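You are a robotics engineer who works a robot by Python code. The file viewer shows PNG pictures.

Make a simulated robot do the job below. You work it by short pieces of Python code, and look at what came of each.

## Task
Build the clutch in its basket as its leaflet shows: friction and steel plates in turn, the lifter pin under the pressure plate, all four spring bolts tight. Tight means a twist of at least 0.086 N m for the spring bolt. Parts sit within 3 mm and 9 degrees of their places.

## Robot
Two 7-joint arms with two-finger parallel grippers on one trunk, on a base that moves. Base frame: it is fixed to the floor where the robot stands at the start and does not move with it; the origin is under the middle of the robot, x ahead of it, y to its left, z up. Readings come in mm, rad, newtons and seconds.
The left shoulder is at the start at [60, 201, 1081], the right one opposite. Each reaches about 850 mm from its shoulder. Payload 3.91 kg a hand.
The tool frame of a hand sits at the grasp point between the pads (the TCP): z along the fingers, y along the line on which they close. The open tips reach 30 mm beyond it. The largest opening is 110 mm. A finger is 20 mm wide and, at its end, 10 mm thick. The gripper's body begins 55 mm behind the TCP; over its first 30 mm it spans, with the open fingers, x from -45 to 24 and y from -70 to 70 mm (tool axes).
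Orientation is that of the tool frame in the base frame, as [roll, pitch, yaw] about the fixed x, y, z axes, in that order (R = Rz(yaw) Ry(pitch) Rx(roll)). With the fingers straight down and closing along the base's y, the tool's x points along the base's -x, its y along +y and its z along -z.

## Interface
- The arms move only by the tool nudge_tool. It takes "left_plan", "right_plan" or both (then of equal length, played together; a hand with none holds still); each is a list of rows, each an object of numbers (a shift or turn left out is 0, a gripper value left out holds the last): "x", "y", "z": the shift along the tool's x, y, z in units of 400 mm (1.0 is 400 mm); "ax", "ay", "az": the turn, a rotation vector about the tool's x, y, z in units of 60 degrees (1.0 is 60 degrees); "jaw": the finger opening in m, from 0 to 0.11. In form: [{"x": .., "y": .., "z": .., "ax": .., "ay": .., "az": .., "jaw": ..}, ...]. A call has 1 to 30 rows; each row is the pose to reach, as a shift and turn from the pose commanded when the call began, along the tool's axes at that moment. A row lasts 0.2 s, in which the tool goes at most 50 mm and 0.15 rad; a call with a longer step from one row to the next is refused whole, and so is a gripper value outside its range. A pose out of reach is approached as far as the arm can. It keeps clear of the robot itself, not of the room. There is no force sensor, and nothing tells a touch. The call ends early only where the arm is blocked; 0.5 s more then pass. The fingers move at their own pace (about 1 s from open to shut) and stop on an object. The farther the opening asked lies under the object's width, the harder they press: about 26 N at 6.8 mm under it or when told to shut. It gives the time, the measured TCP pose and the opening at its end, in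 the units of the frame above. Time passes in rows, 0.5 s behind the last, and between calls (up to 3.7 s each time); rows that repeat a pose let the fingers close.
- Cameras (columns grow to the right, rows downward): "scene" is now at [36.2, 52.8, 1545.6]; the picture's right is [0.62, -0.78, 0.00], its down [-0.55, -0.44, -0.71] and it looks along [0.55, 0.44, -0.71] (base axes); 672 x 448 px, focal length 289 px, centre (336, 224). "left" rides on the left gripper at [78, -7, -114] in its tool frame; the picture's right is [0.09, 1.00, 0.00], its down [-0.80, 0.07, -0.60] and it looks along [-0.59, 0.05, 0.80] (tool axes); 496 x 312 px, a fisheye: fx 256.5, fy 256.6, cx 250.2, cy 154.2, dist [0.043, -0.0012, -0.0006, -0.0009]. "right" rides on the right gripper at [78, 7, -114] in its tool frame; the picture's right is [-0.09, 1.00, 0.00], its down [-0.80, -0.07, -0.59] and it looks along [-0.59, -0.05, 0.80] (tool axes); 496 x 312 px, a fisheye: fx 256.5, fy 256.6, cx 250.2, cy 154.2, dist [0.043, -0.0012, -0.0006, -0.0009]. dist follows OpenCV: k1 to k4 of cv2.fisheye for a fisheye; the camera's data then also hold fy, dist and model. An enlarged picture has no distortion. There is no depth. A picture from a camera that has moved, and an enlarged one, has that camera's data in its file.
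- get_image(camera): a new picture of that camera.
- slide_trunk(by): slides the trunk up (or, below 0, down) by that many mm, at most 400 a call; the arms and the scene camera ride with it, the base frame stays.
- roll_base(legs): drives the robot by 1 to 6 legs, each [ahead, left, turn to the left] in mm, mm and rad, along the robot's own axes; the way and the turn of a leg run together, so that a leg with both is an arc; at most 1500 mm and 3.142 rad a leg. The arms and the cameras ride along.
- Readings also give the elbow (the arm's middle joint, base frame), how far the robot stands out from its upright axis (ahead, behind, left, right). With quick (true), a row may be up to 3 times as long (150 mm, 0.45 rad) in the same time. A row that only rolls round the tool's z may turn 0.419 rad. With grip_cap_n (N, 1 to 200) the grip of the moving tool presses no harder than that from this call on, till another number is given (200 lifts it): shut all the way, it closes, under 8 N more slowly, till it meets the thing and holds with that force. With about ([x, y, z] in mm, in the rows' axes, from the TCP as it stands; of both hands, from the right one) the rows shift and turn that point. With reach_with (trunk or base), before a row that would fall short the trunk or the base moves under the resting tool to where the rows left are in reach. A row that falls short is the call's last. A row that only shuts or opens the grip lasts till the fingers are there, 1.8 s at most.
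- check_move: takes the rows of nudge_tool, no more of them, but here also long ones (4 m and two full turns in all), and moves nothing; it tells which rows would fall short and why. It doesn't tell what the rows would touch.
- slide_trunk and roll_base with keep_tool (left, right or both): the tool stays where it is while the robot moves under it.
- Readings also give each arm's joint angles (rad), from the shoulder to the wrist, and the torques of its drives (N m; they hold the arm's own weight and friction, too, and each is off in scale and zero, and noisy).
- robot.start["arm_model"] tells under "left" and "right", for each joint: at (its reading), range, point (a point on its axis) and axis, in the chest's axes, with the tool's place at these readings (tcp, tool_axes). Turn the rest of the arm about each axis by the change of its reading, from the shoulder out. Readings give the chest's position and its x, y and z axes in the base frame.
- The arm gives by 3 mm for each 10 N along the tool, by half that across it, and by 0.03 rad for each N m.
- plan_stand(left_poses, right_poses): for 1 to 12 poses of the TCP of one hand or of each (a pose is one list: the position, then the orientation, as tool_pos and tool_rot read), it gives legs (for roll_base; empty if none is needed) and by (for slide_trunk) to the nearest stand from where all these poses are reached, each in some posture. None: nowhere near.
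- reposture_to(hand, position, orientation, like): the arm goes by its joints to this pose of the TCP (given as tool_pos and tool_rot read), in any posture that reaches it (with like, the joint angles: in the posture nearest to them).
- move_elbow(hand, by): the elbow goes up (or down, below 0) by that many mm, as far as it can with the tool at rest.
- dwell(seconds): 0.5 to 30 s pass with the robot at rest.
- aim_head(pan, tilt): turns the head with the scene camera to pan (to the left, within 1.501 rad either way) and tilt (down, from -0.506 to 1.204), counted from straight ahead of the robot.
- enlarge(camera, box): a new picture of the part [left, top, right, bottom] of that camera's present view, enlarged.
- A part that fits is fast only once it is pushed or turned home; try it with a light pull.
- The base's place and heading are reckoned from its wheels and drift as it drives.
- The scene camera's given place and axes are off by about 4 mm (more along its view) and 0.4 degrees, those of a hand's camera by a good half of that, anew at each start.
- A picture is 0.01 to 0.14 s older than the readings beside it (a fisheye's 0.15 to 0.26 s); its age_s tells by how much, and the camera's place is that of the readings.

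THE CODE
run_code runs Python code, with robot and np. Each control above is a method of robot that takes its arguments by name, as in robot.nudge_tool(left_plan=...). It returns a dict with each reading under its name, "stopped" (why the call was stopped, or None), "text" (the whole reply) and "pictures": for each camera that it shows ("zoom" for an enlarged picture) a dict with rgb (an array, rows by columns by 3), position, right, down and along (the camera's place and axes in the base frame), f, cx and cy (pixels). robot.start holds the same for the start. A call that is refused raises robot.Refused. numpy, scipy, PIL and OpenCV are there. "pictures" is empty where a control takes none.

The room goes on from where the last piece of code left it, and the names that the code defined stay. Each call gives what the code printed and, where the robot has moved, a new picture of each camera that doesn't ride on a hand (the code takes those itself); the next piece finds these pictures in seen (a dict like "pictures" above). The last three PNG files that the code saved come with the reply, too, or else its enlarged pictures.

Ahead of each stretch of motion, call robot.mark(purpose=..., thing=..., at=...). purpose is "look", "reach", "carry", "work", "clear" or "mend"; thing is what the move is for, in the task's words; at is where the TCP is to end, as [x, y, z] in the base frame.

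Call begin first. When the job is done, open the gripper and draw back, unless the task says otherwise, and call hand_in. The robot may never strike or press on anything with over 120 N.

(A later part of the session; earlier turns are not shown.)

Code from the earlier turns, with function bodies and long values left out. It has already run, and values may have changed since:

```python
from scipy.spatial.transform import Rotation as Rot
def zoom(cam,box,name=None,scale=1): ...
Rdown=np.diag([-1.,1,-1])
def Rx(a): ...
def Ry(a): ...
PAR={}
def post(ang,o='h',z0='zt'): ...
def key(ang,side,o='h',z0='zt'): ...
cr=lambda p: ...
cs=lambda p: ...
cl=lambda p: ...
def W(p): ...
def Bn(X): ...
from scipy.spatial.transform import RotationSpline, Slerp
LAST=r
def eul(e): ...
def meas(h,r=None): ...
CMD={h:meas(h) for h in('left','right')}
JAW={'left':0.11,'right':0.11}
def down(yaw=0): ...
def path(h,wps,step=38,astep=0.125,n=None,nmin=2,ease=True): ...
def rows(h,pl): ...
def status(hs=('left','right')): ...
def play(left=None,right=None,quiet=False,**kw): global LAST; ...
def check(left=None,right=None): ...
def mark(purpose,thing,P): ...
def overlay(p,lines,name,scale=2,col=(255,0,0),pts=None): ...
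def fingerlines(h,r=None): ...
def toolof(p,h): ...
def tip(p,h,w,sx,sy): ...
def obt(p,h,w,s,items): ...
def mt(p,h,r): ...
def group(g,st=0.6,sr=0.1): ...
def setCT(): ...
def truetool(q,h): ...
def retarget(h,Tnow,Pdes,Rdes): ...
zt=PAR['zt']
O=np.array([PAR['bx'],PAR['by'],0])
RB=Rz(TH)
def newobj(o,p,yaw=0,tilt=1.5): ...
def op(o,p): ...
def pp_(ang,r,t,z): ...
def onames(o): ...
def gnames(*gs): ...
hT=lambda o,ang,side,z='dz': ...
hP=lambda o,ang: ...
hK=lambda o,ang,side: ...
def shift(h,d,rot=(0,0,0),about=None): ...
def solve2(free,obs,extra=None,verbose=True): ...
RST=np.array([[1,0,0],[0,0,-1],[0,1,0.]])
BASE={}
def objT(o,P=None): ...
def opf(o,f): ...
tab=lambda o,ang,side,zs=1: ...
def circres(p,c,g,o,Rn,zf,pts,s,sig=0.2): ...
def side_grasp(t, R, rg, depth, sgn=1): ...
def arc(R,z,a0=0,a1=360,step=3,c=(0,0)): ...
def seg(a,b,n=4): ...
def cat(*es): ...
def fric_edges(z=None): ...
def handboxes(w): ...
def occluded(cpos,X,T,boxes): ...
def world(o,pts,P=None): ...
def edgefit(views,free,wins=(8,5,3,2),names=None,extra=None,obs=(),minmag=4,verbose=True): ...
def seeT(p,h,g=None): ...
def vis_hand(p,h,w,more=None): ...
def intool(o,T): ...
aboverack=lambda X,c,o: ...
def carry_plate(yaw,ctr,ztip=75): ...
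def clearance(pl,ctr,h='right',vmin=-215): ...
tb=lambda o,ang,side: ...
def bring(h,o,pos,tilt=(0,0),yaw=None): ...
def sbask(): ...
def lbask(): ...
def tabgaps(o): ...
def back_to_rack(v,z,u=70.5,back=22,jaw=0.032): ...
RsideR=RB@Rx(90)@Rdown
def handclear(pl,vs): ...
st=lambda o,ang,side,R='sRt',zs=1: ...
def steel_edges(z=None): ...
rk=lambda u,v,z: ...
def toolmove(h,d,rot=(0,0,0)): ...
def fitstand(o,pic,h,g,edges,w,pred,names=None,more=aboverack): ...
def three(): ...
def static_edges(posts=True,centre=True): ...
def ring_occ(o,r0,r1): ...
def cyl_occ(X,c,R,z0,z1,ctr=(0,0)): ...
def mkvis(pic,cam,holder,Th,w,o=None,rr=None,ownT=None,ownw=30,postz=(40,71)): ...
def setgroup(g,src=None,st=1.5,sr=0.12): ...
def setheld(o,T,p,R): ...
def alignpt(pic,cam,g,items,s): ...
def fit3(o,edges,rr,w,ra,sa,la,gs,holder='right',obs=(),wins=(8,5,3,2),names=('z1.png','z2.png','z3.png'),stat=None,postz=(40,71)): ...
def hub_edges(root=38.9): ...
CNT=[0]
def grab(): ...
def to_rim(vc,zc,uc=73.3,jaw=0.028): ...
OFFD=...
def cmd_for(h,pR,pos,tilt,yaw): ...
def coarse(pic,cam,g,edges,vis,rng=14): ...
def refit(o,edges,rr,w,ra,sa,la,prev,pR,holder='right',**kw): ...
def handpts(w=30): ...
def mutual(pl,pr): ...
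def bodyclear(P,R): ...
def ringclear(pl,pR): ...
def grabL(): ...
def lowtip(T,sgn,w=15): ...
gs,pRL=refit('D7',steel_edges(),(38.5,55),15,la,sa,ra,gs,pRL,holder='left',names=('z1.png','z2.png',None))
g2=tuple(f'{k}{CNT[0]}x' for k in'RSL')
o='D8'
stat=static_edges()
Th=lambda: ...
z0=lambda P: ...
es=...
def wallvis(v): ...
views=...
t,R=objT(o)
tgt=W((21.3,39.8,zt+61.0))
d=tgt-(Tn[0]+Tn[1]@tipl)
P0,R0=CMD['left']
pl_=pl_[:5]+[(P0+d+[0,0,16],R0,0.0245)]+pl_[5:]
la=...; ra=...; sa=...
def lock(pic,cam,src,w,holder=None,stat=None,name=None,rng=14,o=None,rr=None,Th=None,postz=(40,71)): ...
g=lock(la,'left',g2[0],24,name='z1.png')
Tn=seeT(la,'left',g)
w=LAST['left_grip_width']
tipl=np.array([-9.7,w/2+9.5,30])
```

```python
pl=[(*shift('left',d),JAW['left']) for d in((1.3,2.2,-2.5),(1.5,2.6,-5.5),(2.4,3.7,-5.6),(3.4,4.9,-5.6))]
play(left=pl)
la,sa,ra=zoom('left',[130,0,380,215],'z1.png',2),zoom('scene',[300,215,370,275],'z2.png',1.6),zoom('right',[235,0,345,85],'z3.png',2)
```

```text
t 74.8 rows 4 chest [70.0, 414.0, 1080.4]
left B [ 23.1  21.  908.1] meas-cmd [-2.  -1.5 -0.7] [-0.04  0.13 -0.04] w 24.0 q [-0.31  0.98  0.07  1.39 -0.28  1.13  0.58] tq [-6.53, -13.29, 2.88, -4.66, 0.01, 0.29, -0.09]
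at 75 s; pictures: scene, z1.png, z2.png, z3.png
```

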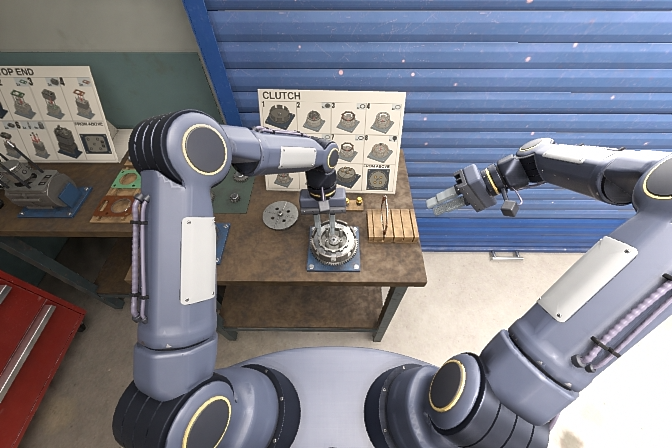

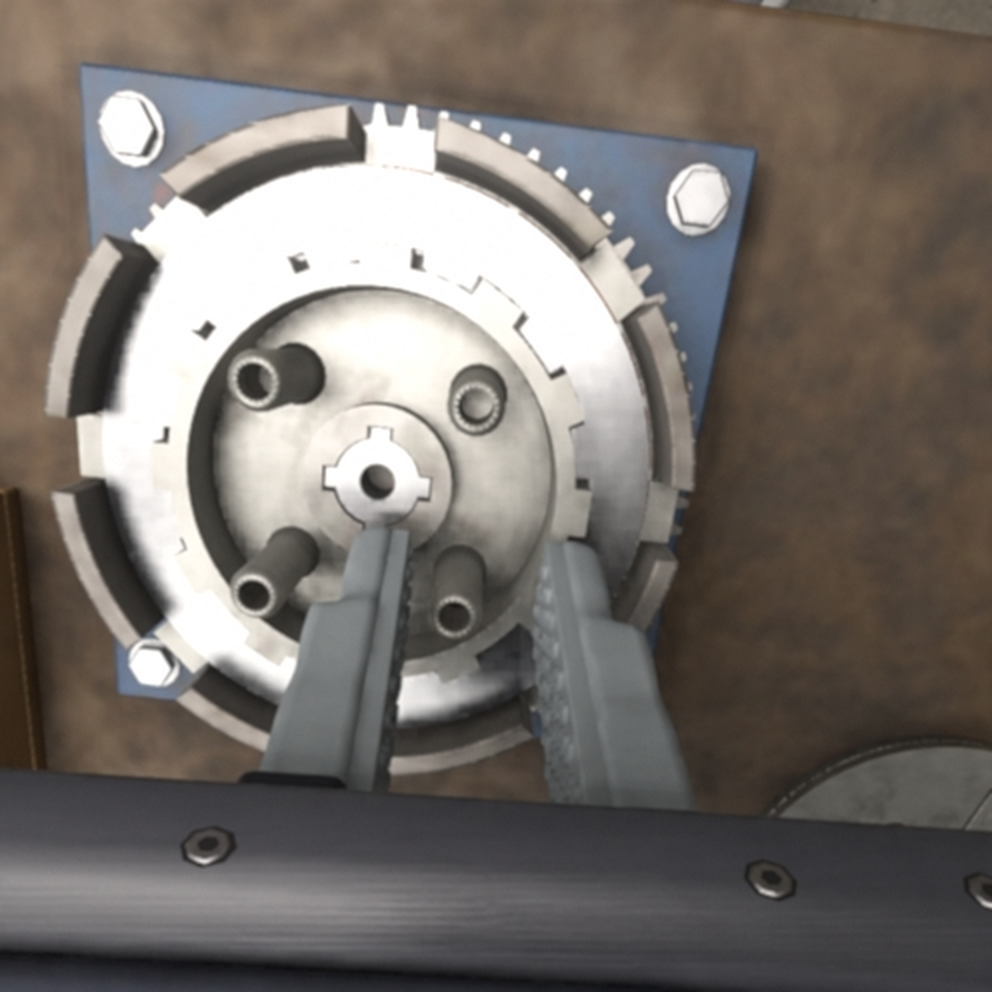

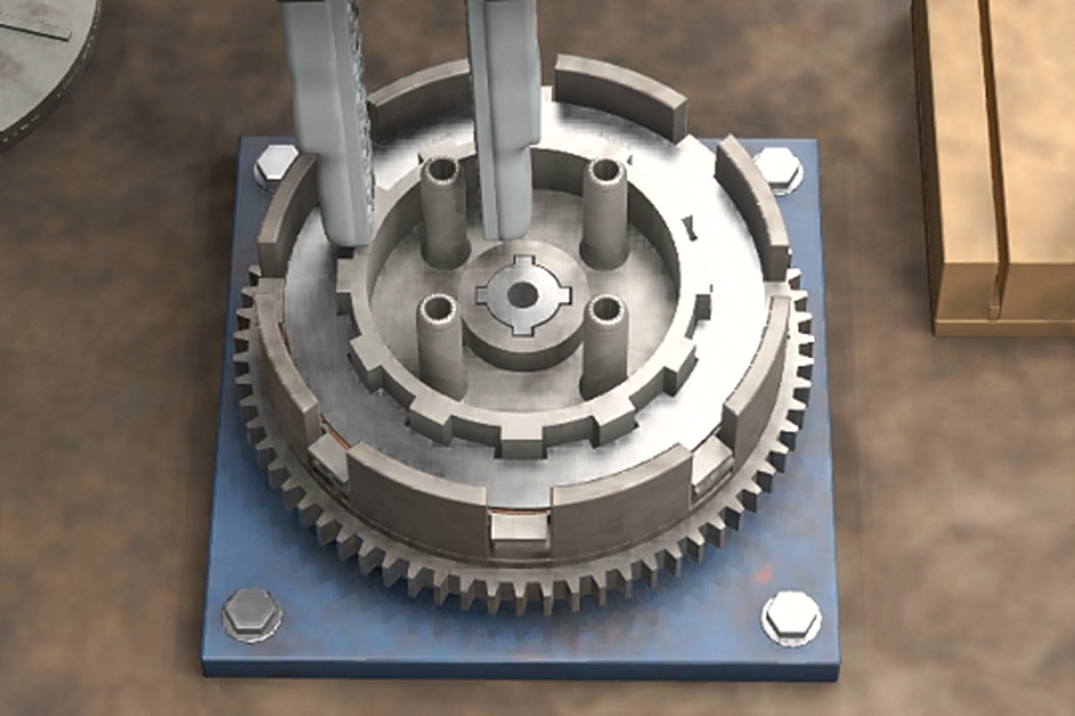

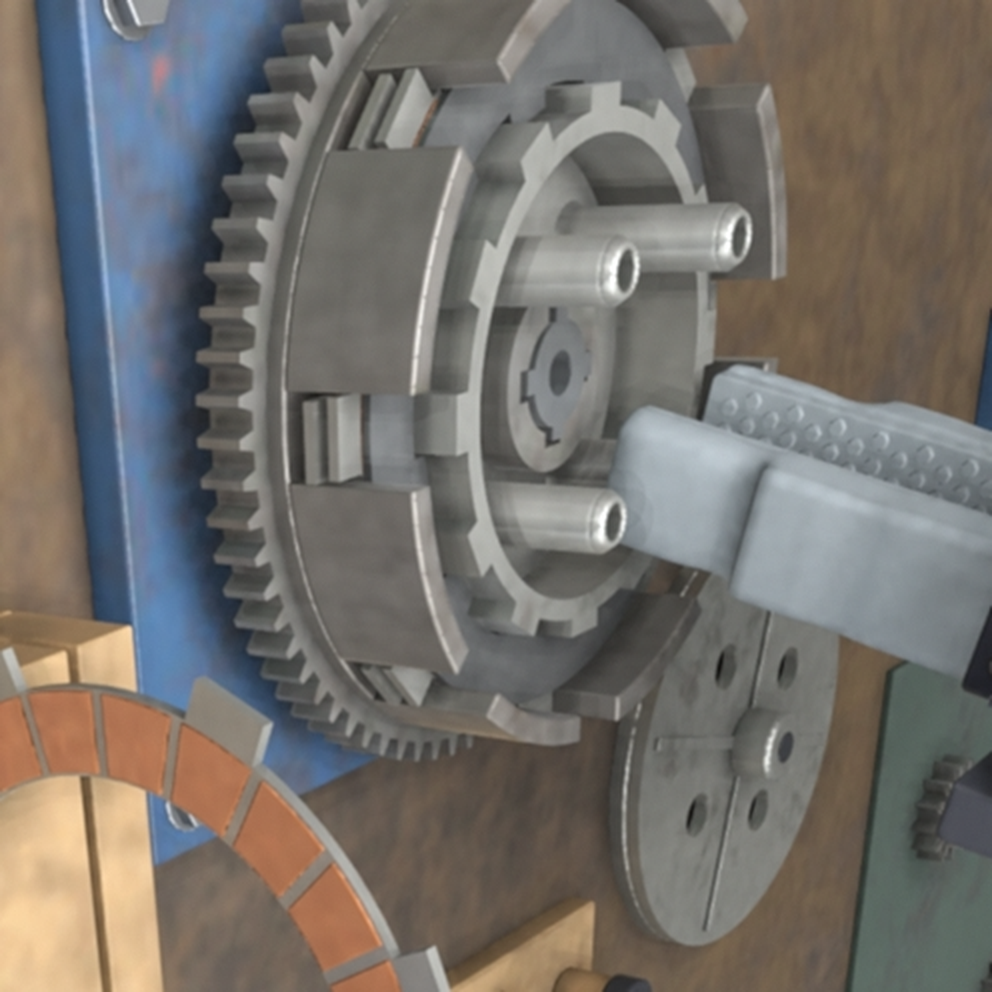

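```python
P0,R0=CMD['left']
pl_=path('left',[(P0+[0,0,32],R0,JAW['left']),(W((22,110,985)),RB@Rx(-20)@Ry(5)@Rdown,0.03),(W((5,235,995)),RB@Rx(-45)@Rdown,0.03)])
vc=-168; zc=935.5
pr_=path('right',[(W((62,-212,965)),RB@Rx(76)@Rdown,0.028),(W((73.3,vc-20,zc+3)),RsideR),(W((73.3,vc-9,zc)),RsideR)],step=30)+[(W((73.3,vc,zc)),RsideR,0.028)]
print(len(pl_),len(pr_),handclear(pr_,(-139,)),mutual(pl_,pr_),[round(min((P+handpts()@R.T)[:,2])-zt) for P,R,j in pr_])
mark('reach','last friction plate',pr_[-1][0])
play(pl_,pr_)
rs=zoom('right',[70,20,310,215]); ss=zoom('scene',[375,185,415,225],'z2.png',1.6); sc_=zoom('scene',[300,215,370,275],'z3.png',1.6)
o='F2'; BASE[o]=RST; newobj(o,(69.5,-139,65),0,3)
p_,R_=fitstand(o,rs,'right','Rq',fric_edges(),28,(0,-49,26.3),['z1.png'])
```

```text
10 10 [97, 88, 77, 64, 50, 38, 28, 17, 8, 1] [174, 167, 183, 216, 252, 277, 299, 322, 336, 339] [137, 133, 127, 112, 95, 77, 57, 45, 43, 43]
t 77.3 rows 10 chest [70.4, 414.6, 1080.0]
left B [  2.3 235.2 995.2] meas-cmd [-2.7  0.2  0.2] [-0.07  0.11 -0.06] w 30.3 q [ 0.6   0.56  0.34  1.62  0.26  1.14 -0.43] tq [-5.8, -11.58, 4.09, -4.3, 0.37, 0.44, 0.02]
right B [  70.9 -167.2  934.4] meas-cmd [-2.4  0.8 -1.1] [0.1  0.17 0.11] w 27.8 q [ 0.63  1.13  0.36  1.31  0.78  1.41 -0.78] tq [-5.27, -18.2, 4.96, -1.98, 0.83, 0.9, 0.04]
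Rq/F2 n=121 med=0.34px

in tool [  0.245 -49.043  24.856] [ 0.134  0.053 -0.1  ] tool [  69.807 -163.971  936.384]
at 77 s; pictures: scene, z2.png, z3.png, z1.png
```

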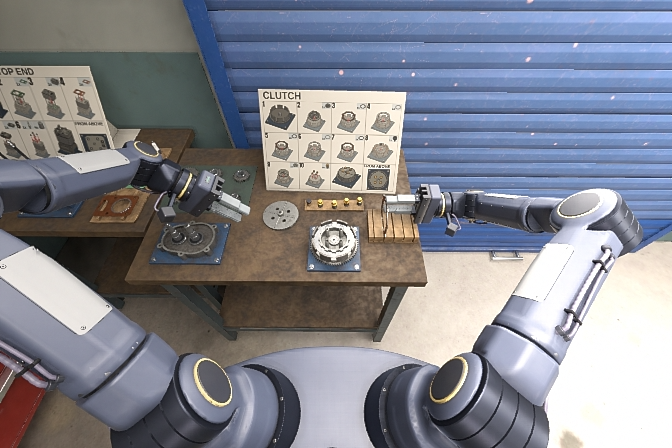

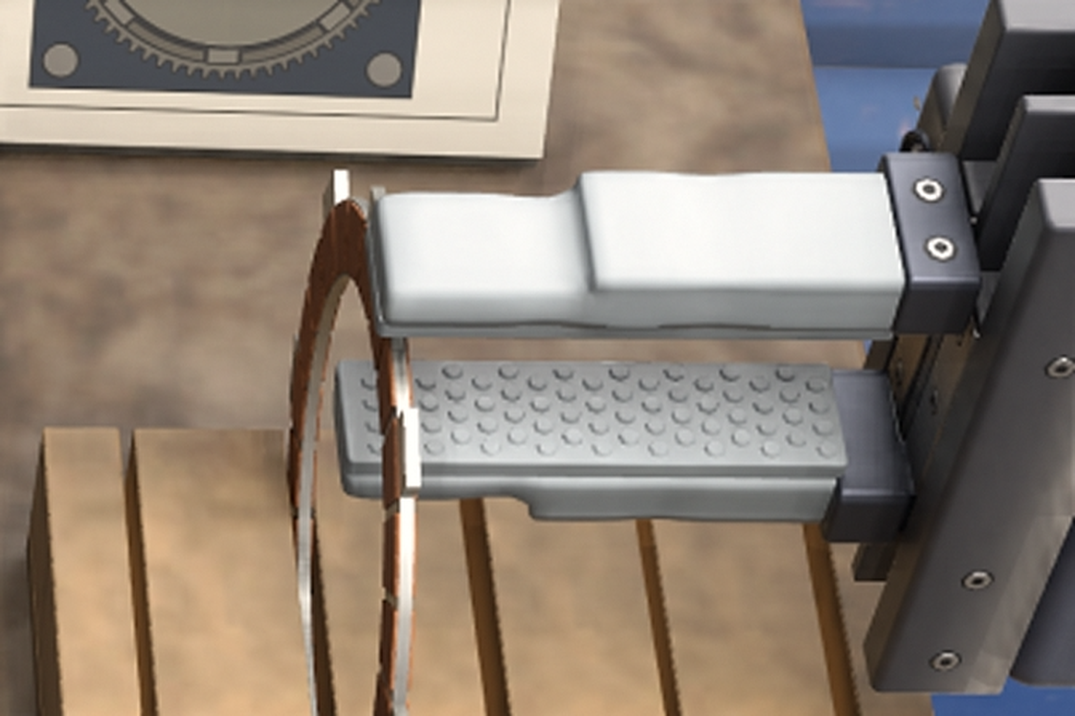

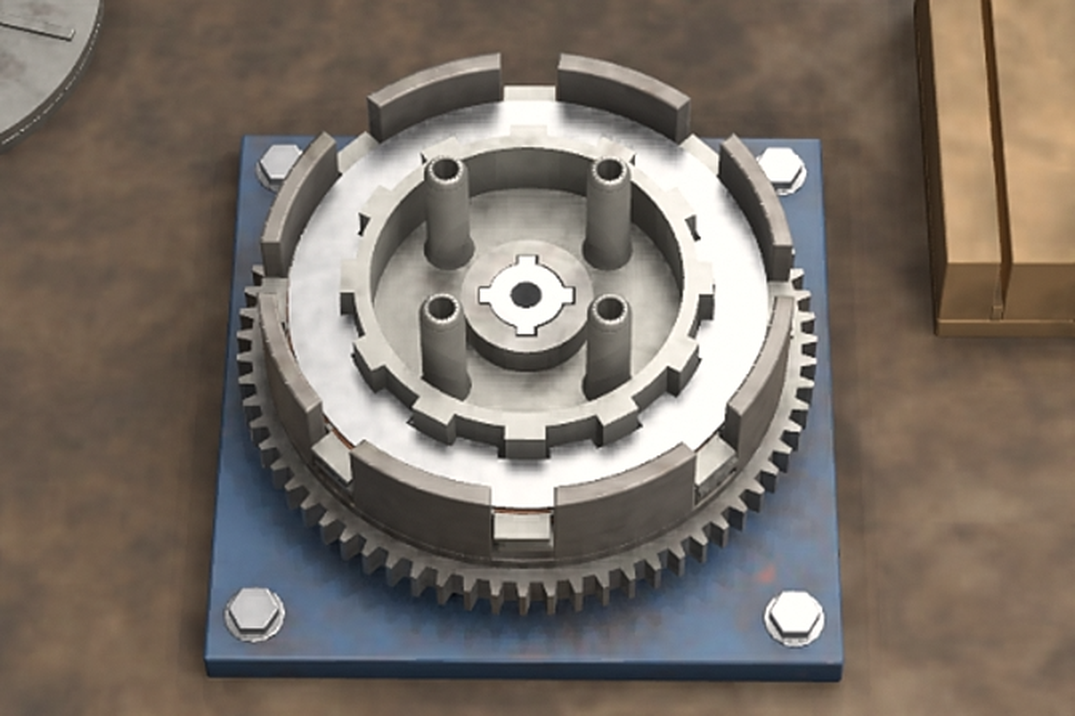

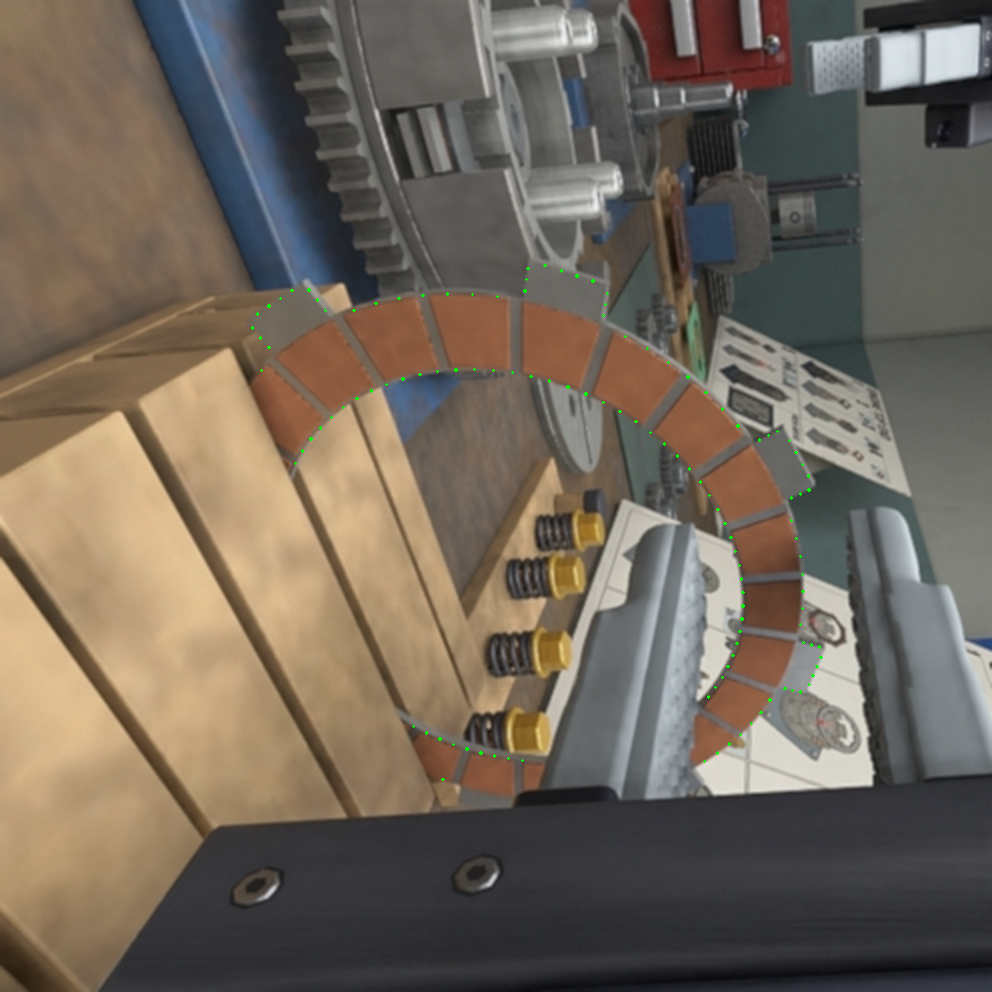

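```python
rbs=zoom('right',[170,115,250,195],'z2.png',2); gbs='Rq'
play(right=[(*CMD['right'],0.004)])
rs=zoom('right',[70,20,310,215])
p_,R_=fitstand('F2',rs,'right','Rr',fric_edges(),11,(0,-48.3,24.8),['z1.png'])
```

```text
t 78.1 rows 1 chest [70.4, 414.7, 1079.9]
right B [  71.  -167.2  934.6] meas-cmd [-2.3  0.8 -0.9] [0.1  0.17 0.11] w 10.8 q [ 0.63  1.13  0.36  1.31  0.78  1.41 -0.78] tq [-5.38, -17.75, 5.11, -2.01, 0.91, 0.91, 0.01]
Rr/F2 n=93 med=0.48px

in tool [  0.451 -48.015  24.887] [ 0.108  0.066 -0.17 ] tool [  70.065 -163.978  935.367]
at 78 s; pictures: scene, z2.png, z1.png
```

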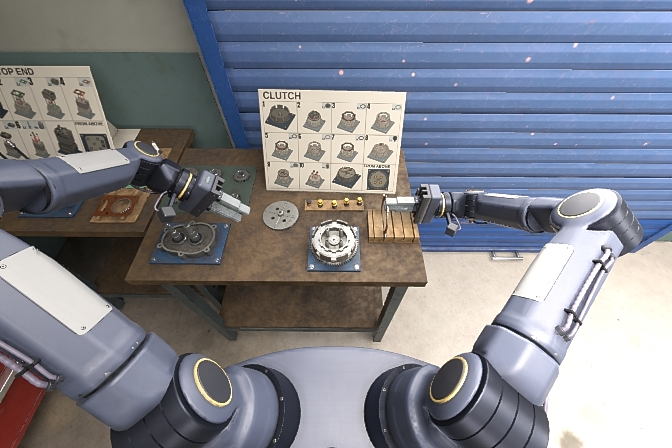

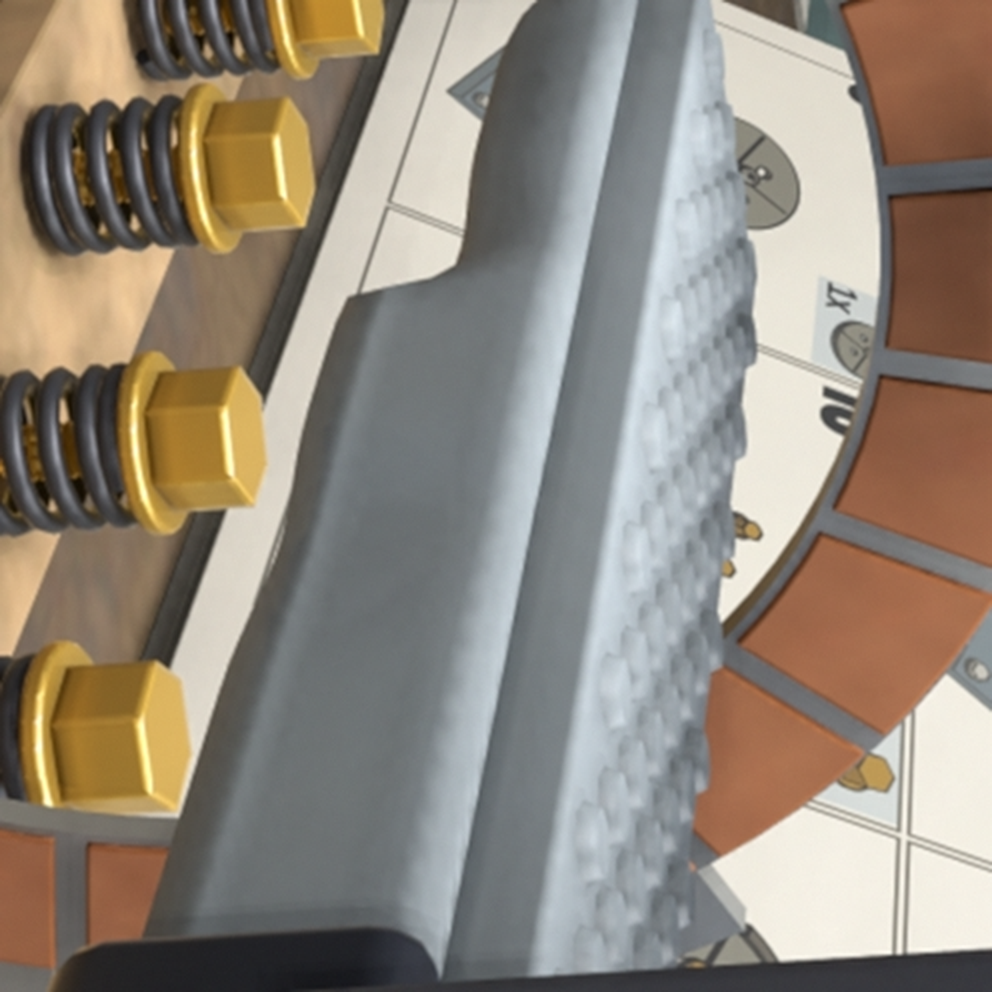

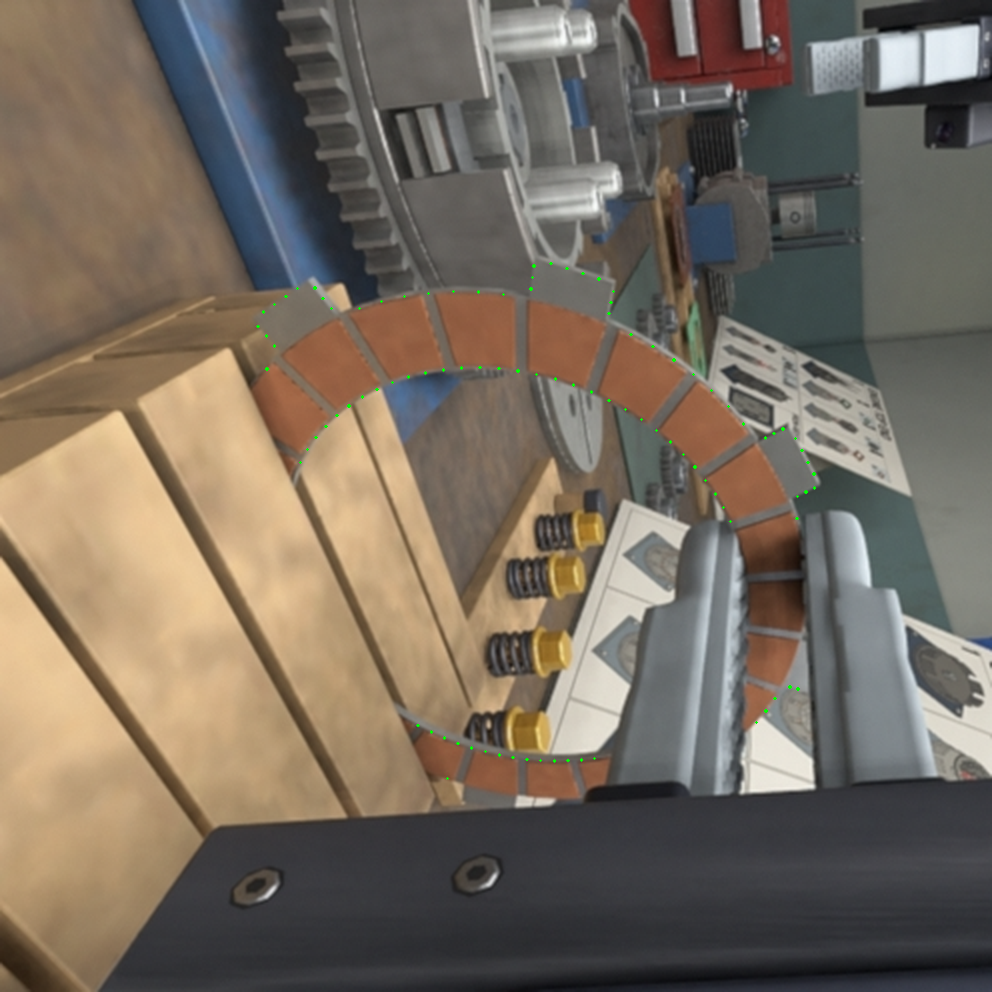

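```python
OFFD['right']=(np.array([-1.8,2.9,0.2]),np.array([0.2,0.2,-0.15]))
pR=(np.array([0.4,-48.3,25.3]),R_)
Pf,Rf=cmd_for('right',pR,(0.1,0,69.5),(2.8*0.924,2.8*0.383),22.5)
P0,R0=CMD['right']; sl_=Slerp([0,1],Rot.from_matrix([R0,Rf]))
w=[(P0+[0,0,18],R0),(P0+[0,0,42],R0),(W((52,-115,995)),sl_(0.45).as_matrix()),(W((10,-10,975)),sl_(0.88).as_matrix()),(Pf+[0,0,26],Rf),(Pf,Rf)]
pr_=path('right',w,step=36,astep=0.135); print(len(pr_),ringclear(pr_,pR))
```

```text
16 [(84, 113, 4, 0), (87, 114, 4, 19), (95, 122, 6, 25), (100, 124, 5, 29), (100, 123, 1, 33), (98, 118, 0, 38), (95, 111, 1, 43), (90, 103, 0, 49), (82, 91, 0, 54), (73, 78, 1, 60), (65, 65, 11, 65), (58, 55, 28, 70), (51, 46, 50, 73), (38, 31, 80, 76), (22, 14, 82, 65), (8, 5, 82, 55)]
at 78 s; pictures: none, as the robot has not moved
```

```python
mark('carry','last friction plate',Pf-[0,0,6])
play(right=pr_)
ra,sa,la=grab(); gs,pR=refit('E1',fric_edges(),(42,60),10.6,ra,sa,la,('R9x','S9x','L9x'),pR); tabgaps('E1')
```

```text
t 82.4 rows 16 chest [68.2, 415.0, 1081.5]
right B [-15.4  39.8 921.4] meas-cmd [ 0.2 -0.9  2. ] [ 0.37  0.21 -0.36] w 10.8 q [-0.64  0.9  -0.15  1.61 -0.17  0.82  0.3 ] tq [-4.28, -15.3, 1.66, -4.11, -0.01, -0.04, -0.02]
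R18x/None n=146 med=0.33px; R18x/E1 n=157 med=0.62px; S18x/None n=91 med=0.65px; S18x/E1 n=79 med=0.52px; L18x/None n=133 med=0.65px; L18x/E1 n=178 med=0.63px
E1_x=1.14±0.06, E1_y=-0.89±0.07, E1_z=71.02±0.08, E1_rx=2.45±0.07, E1_ry=0.99±0.06, E1_a=22.26±0.06
in tool [  0.675 -48.552  25.823] [ 0.594  0.063 -0.082] tool [-16.011  42.89  921.941] tip z 69.59
['45: -1.70 z72.1', '90: -1.43 z73.5', '135: -0.41 z73.5', '180: 0.68 z72.0', '225: 1.17 z70.0', '270: 0.86 z68.5', '315: -0.04 z68.5', '0: -1.09 z70.0']
at 82 s; pictures: scene, z1.png, z2.png, z3.png
```

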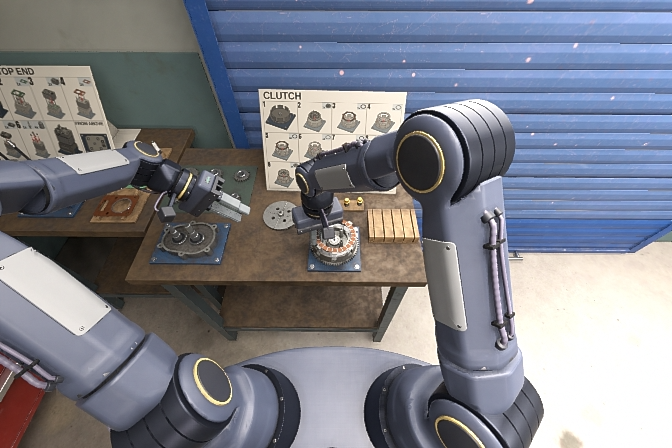

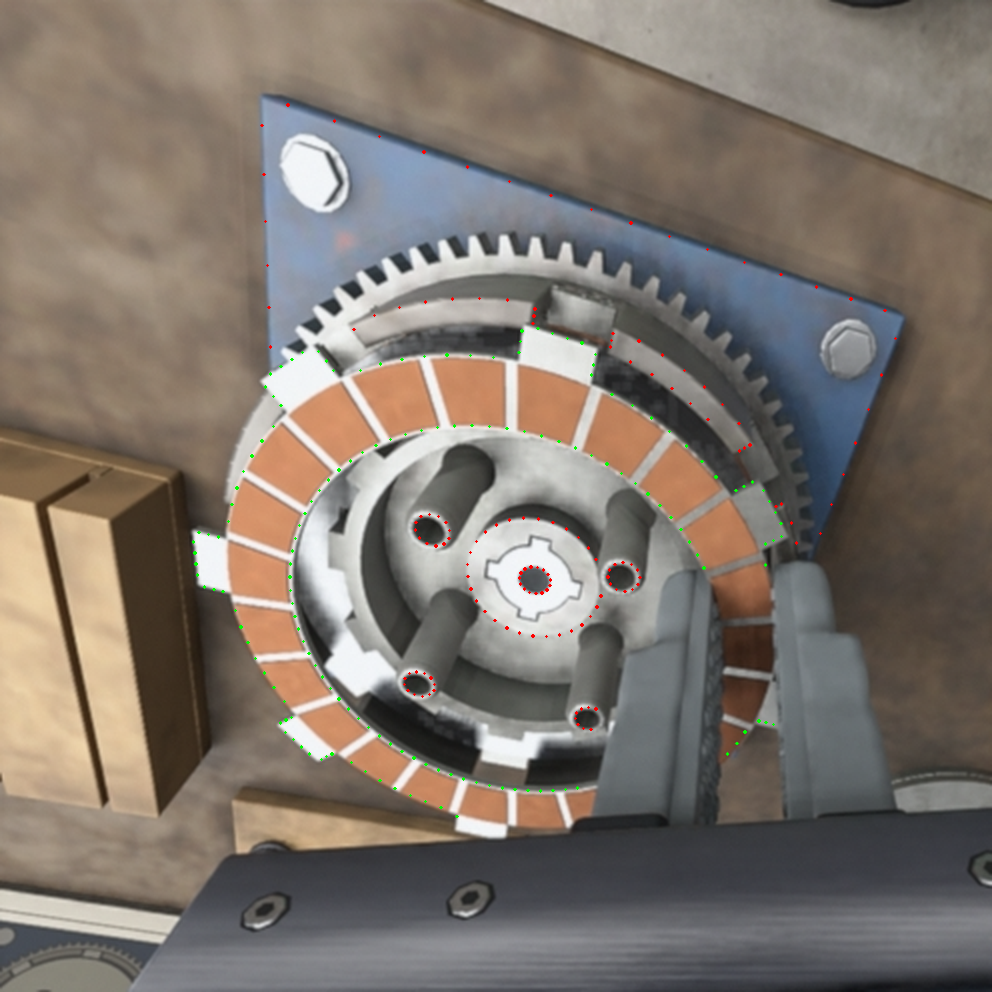

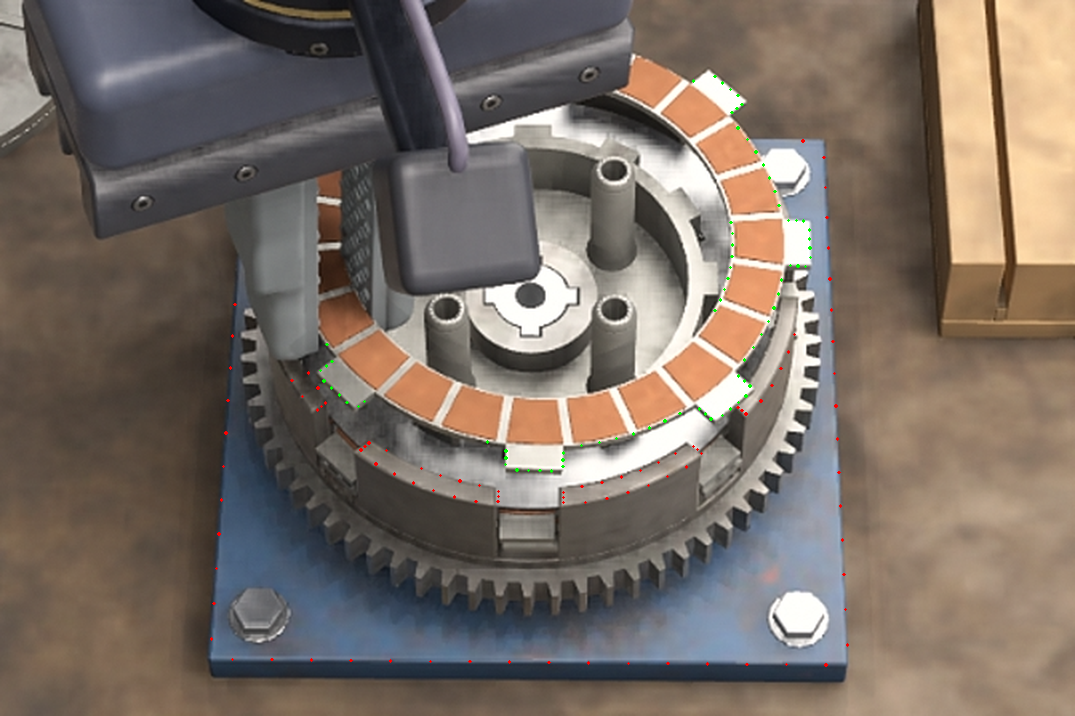

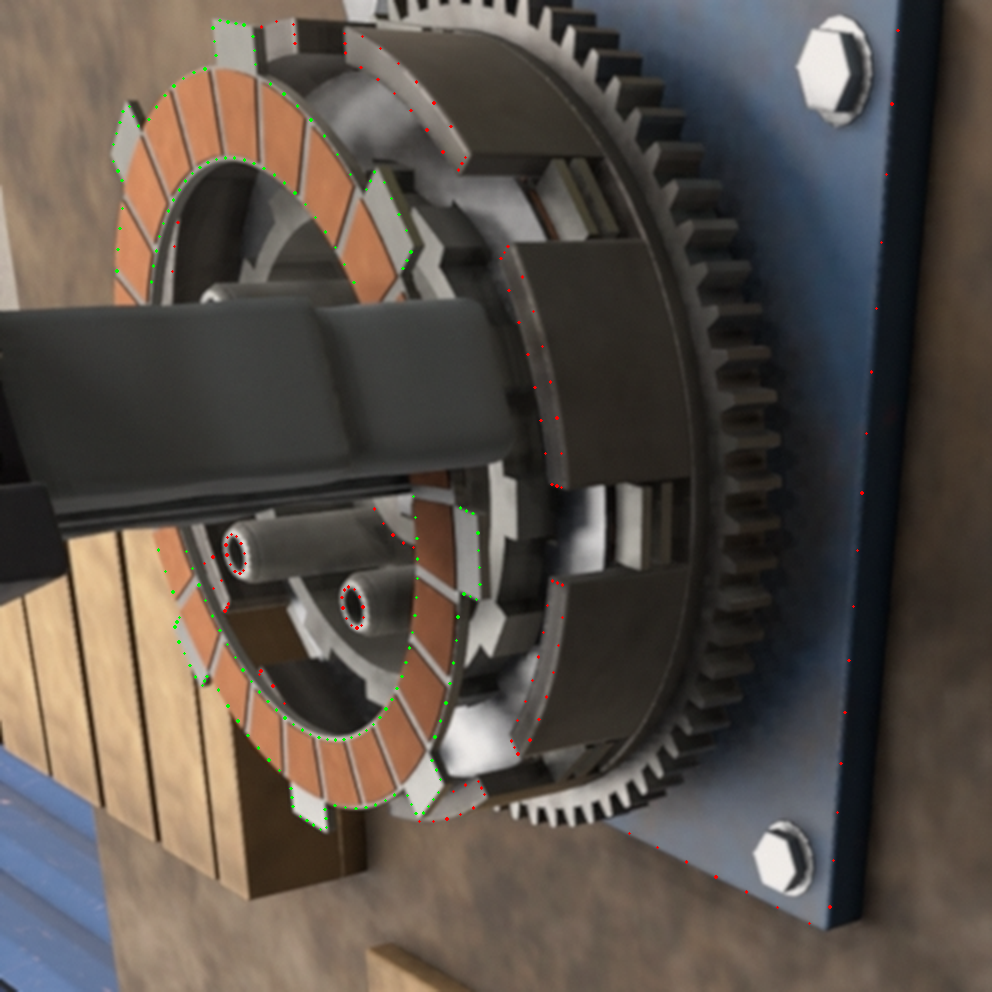

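```python
b=bring('right','E1',(0.15,-0.05,63.0),(2.5,1.0),22.55)
play(right=[(*b,JAW['right'])])
ra,sa,la=grab(); gs,pR=refit('E2',fric_edges(),(42,60),10.6,ra,sa,la,gs,pR,names=('z1.png',None,None)); tabgaps('E2')
```

```text
t 83.2 rows 1 chest [68.2, 415.1, 1081.5]
right B [-17.3  40.9 912.2] meas-cmd [-0.5 -0.5  0.8] [ 0.2   0.04 -0.19] w 10.8 q [-0.65  0.91 -0.15  1.61 -0.18  0.8   0.3 ] tq [-4.49, -15.45, 1.19, -4.25, -0.07, -0.04, 0.03]
R19x/None n=132 med=0.30px; R19x/E2 n=155 med=0.54px; S19x/None n=68 med=0.26px; S19x/E2 n=83 med=0.53px; L19x/None n=97 med=0.59px; L19x/E2 n=161 med=0.61px
E2_x=0.40±0.06, E2_y=-0.67±0.06, E2_z=63.22±0.10, E2_rx=2.71±0.09, E2_ry=1.19±0.07, E2_a=22.75±0.06
in tool [  0.709 -48.18   25.442] [ 0.049  0.138 -0.145] tool [-16.96   42.776 913.552] tip z 61.19
['45: -0.53 z64.3', '90: -0.17 z66.0', '135: 0.48 z66.0', '180: 0.96 z64.4', '225: 0.98 z62.1', '270: 0.62 z60.5', '315: 0.09 z60.4', '0: -0.38 z62.0']
at 83 s; pictures: scene, z1.png
```

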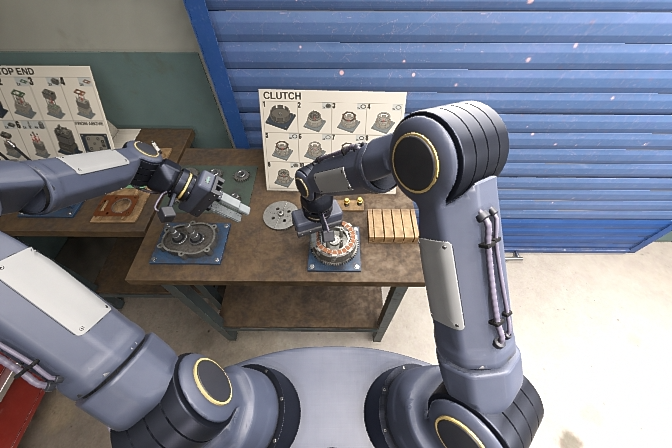

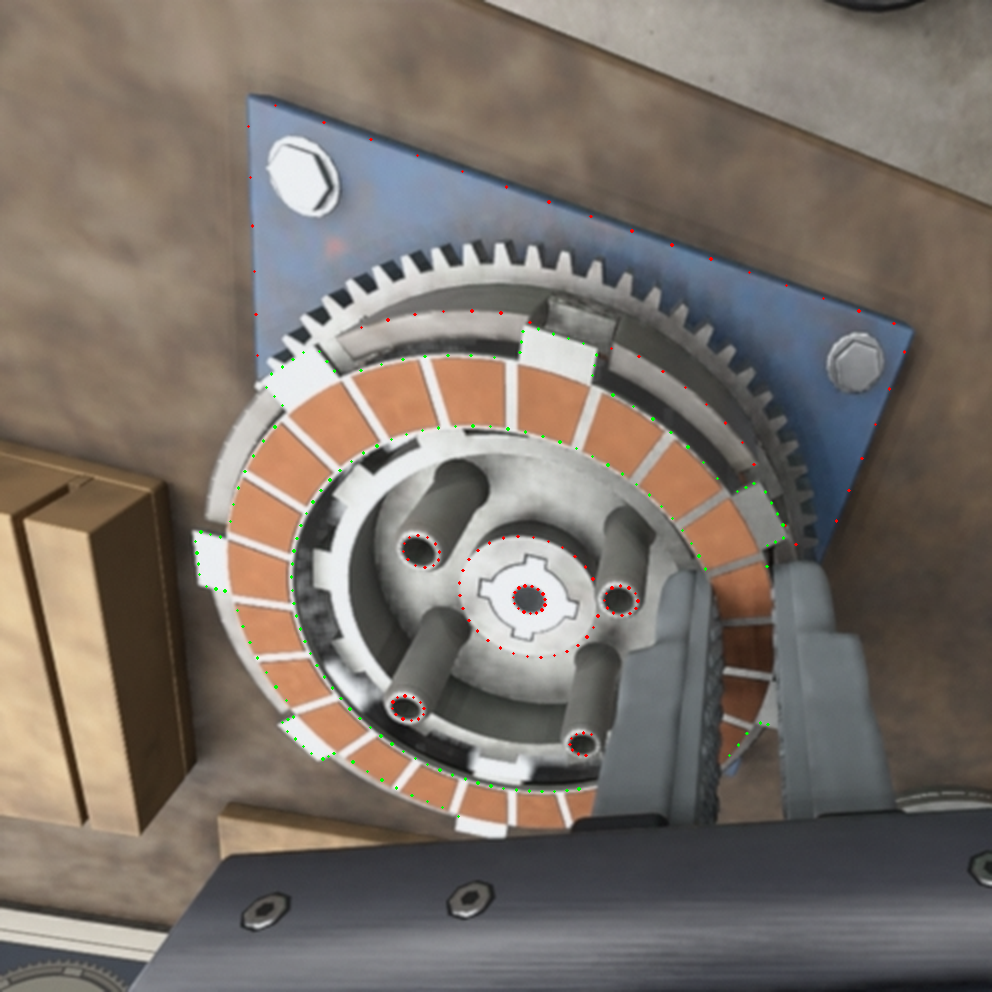

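```python
b=bring('right','E2',(0.0,0.05,62.9),(2.71,1.19),22.55)
play(right=[(*b,JAW['right'])])
ra,sa,la=grab(); gs,pR=refit('E3',fric_edges(),(42,60),10.6,ra,sa,la,gs,pR,names=('z1.png',None,None)); tabgaps('E3')
```

```text
t 83.8 rows 1 chest [68.2, 415.1, 1081.5]
right B [-17.   41.8 911.2] meas-cmd [ 0.1 -0.4  0.1] [ 0.25 -0.08  0.01] w 10.8 q [-0.65  0.91 -0.16  1.61 -0.18  0.79  0.3 ] tq [-4.44, -15.51, 1.62, -4.07, 0.01, -0.04, 0.0]
R20x/None n=129 med=0.30px; R20x/E3 n=156 med=0.70px; S20x/None n=78 med=0.28px; S20x/E3 n=86 med=0.31px; L20x/None n=98 med=0.64px; L20x/E3 n=160 med=0.64px
E3_x=-0.11±0.06, E3_y=-0.04±0.06, E3_z=62.48±0.09, E3_rx=2.42±0.09, E3_ry=0.94±0.07, E3_a=22.65±0.06
in tool [  0.731 -48.173  25.359] [ 0.211  0.247 -0.053] tool [-17.571  43.461 912.571] tip z 60.21
['45: 0.17 z63.5', '90: 0.24 z64.9', '135: 0.28 z64.9', '180: 0.21 z63.4', '225: 0.08 z61.4', '270: 0.02 z60.0', '315: 0.07 z60.1', '0: 0.13 z61.5']
at 84 s; pictures: scene, z1.png
```

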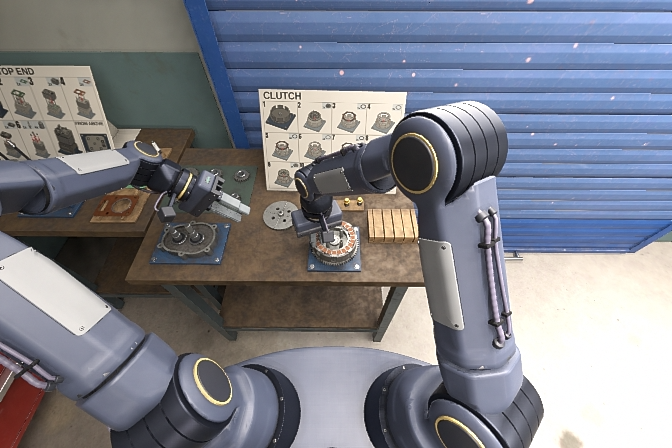

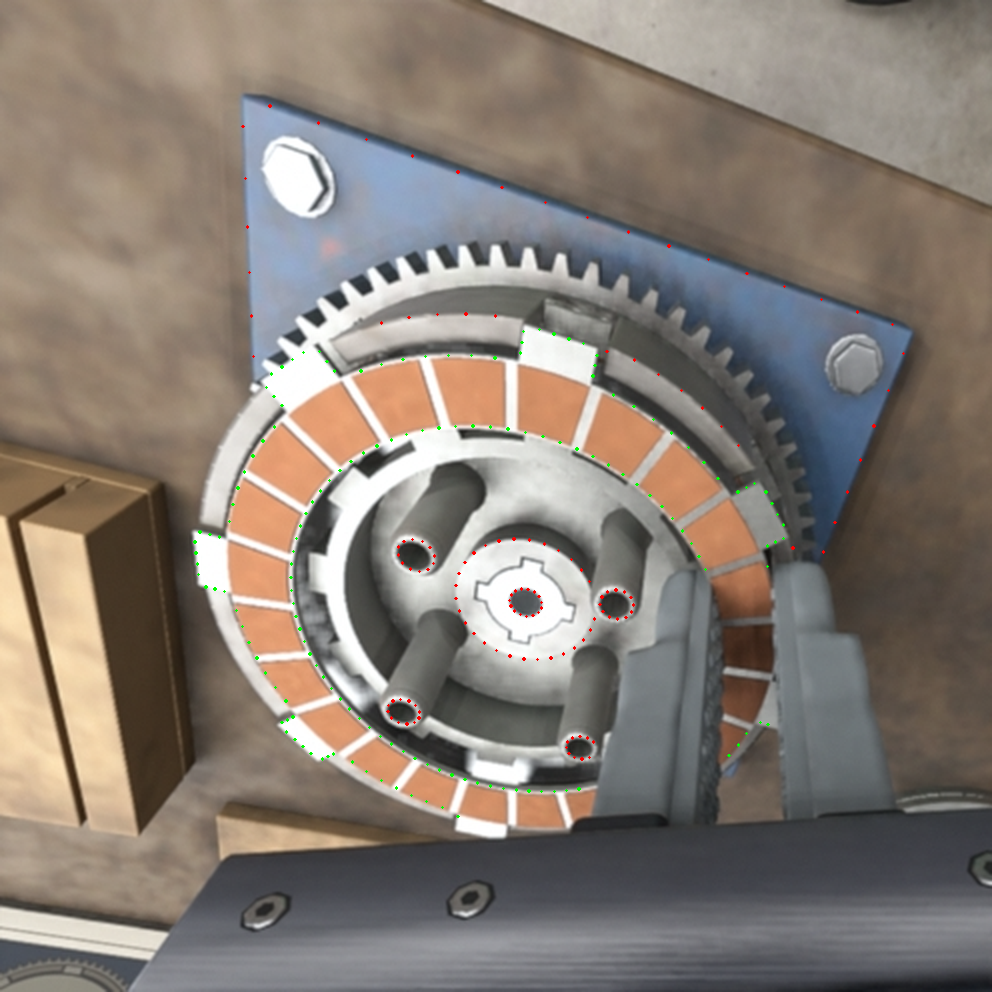

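```python
mark('clear','last friction plate',CMD['right'][0])
play(right=[(*CMD['right'],0.0168)])
ra,sa,la=three()
lpin=zoom('left',[170,95,275,170]); Lw=robot.get_image(camera='left')['pictures']['left']
```

```text
t 84.7 rows 1 chest [68.2, 415.1, 1081.5]
right B [-17.   41.3 911.7] meas-cmd [ 0.  -0.9  0.6] [0.21 0.03 0.01] w 16.7 q [-0.65  0.91 -0.16  1.61 -0.18  0.8   0.3 ] tq [-4.96, -14.77, 1.51, -4.26, -0.01, 0.04, 0.05]
at 85 s; pictures: scene, z1.png, z2.png, z3.png
```

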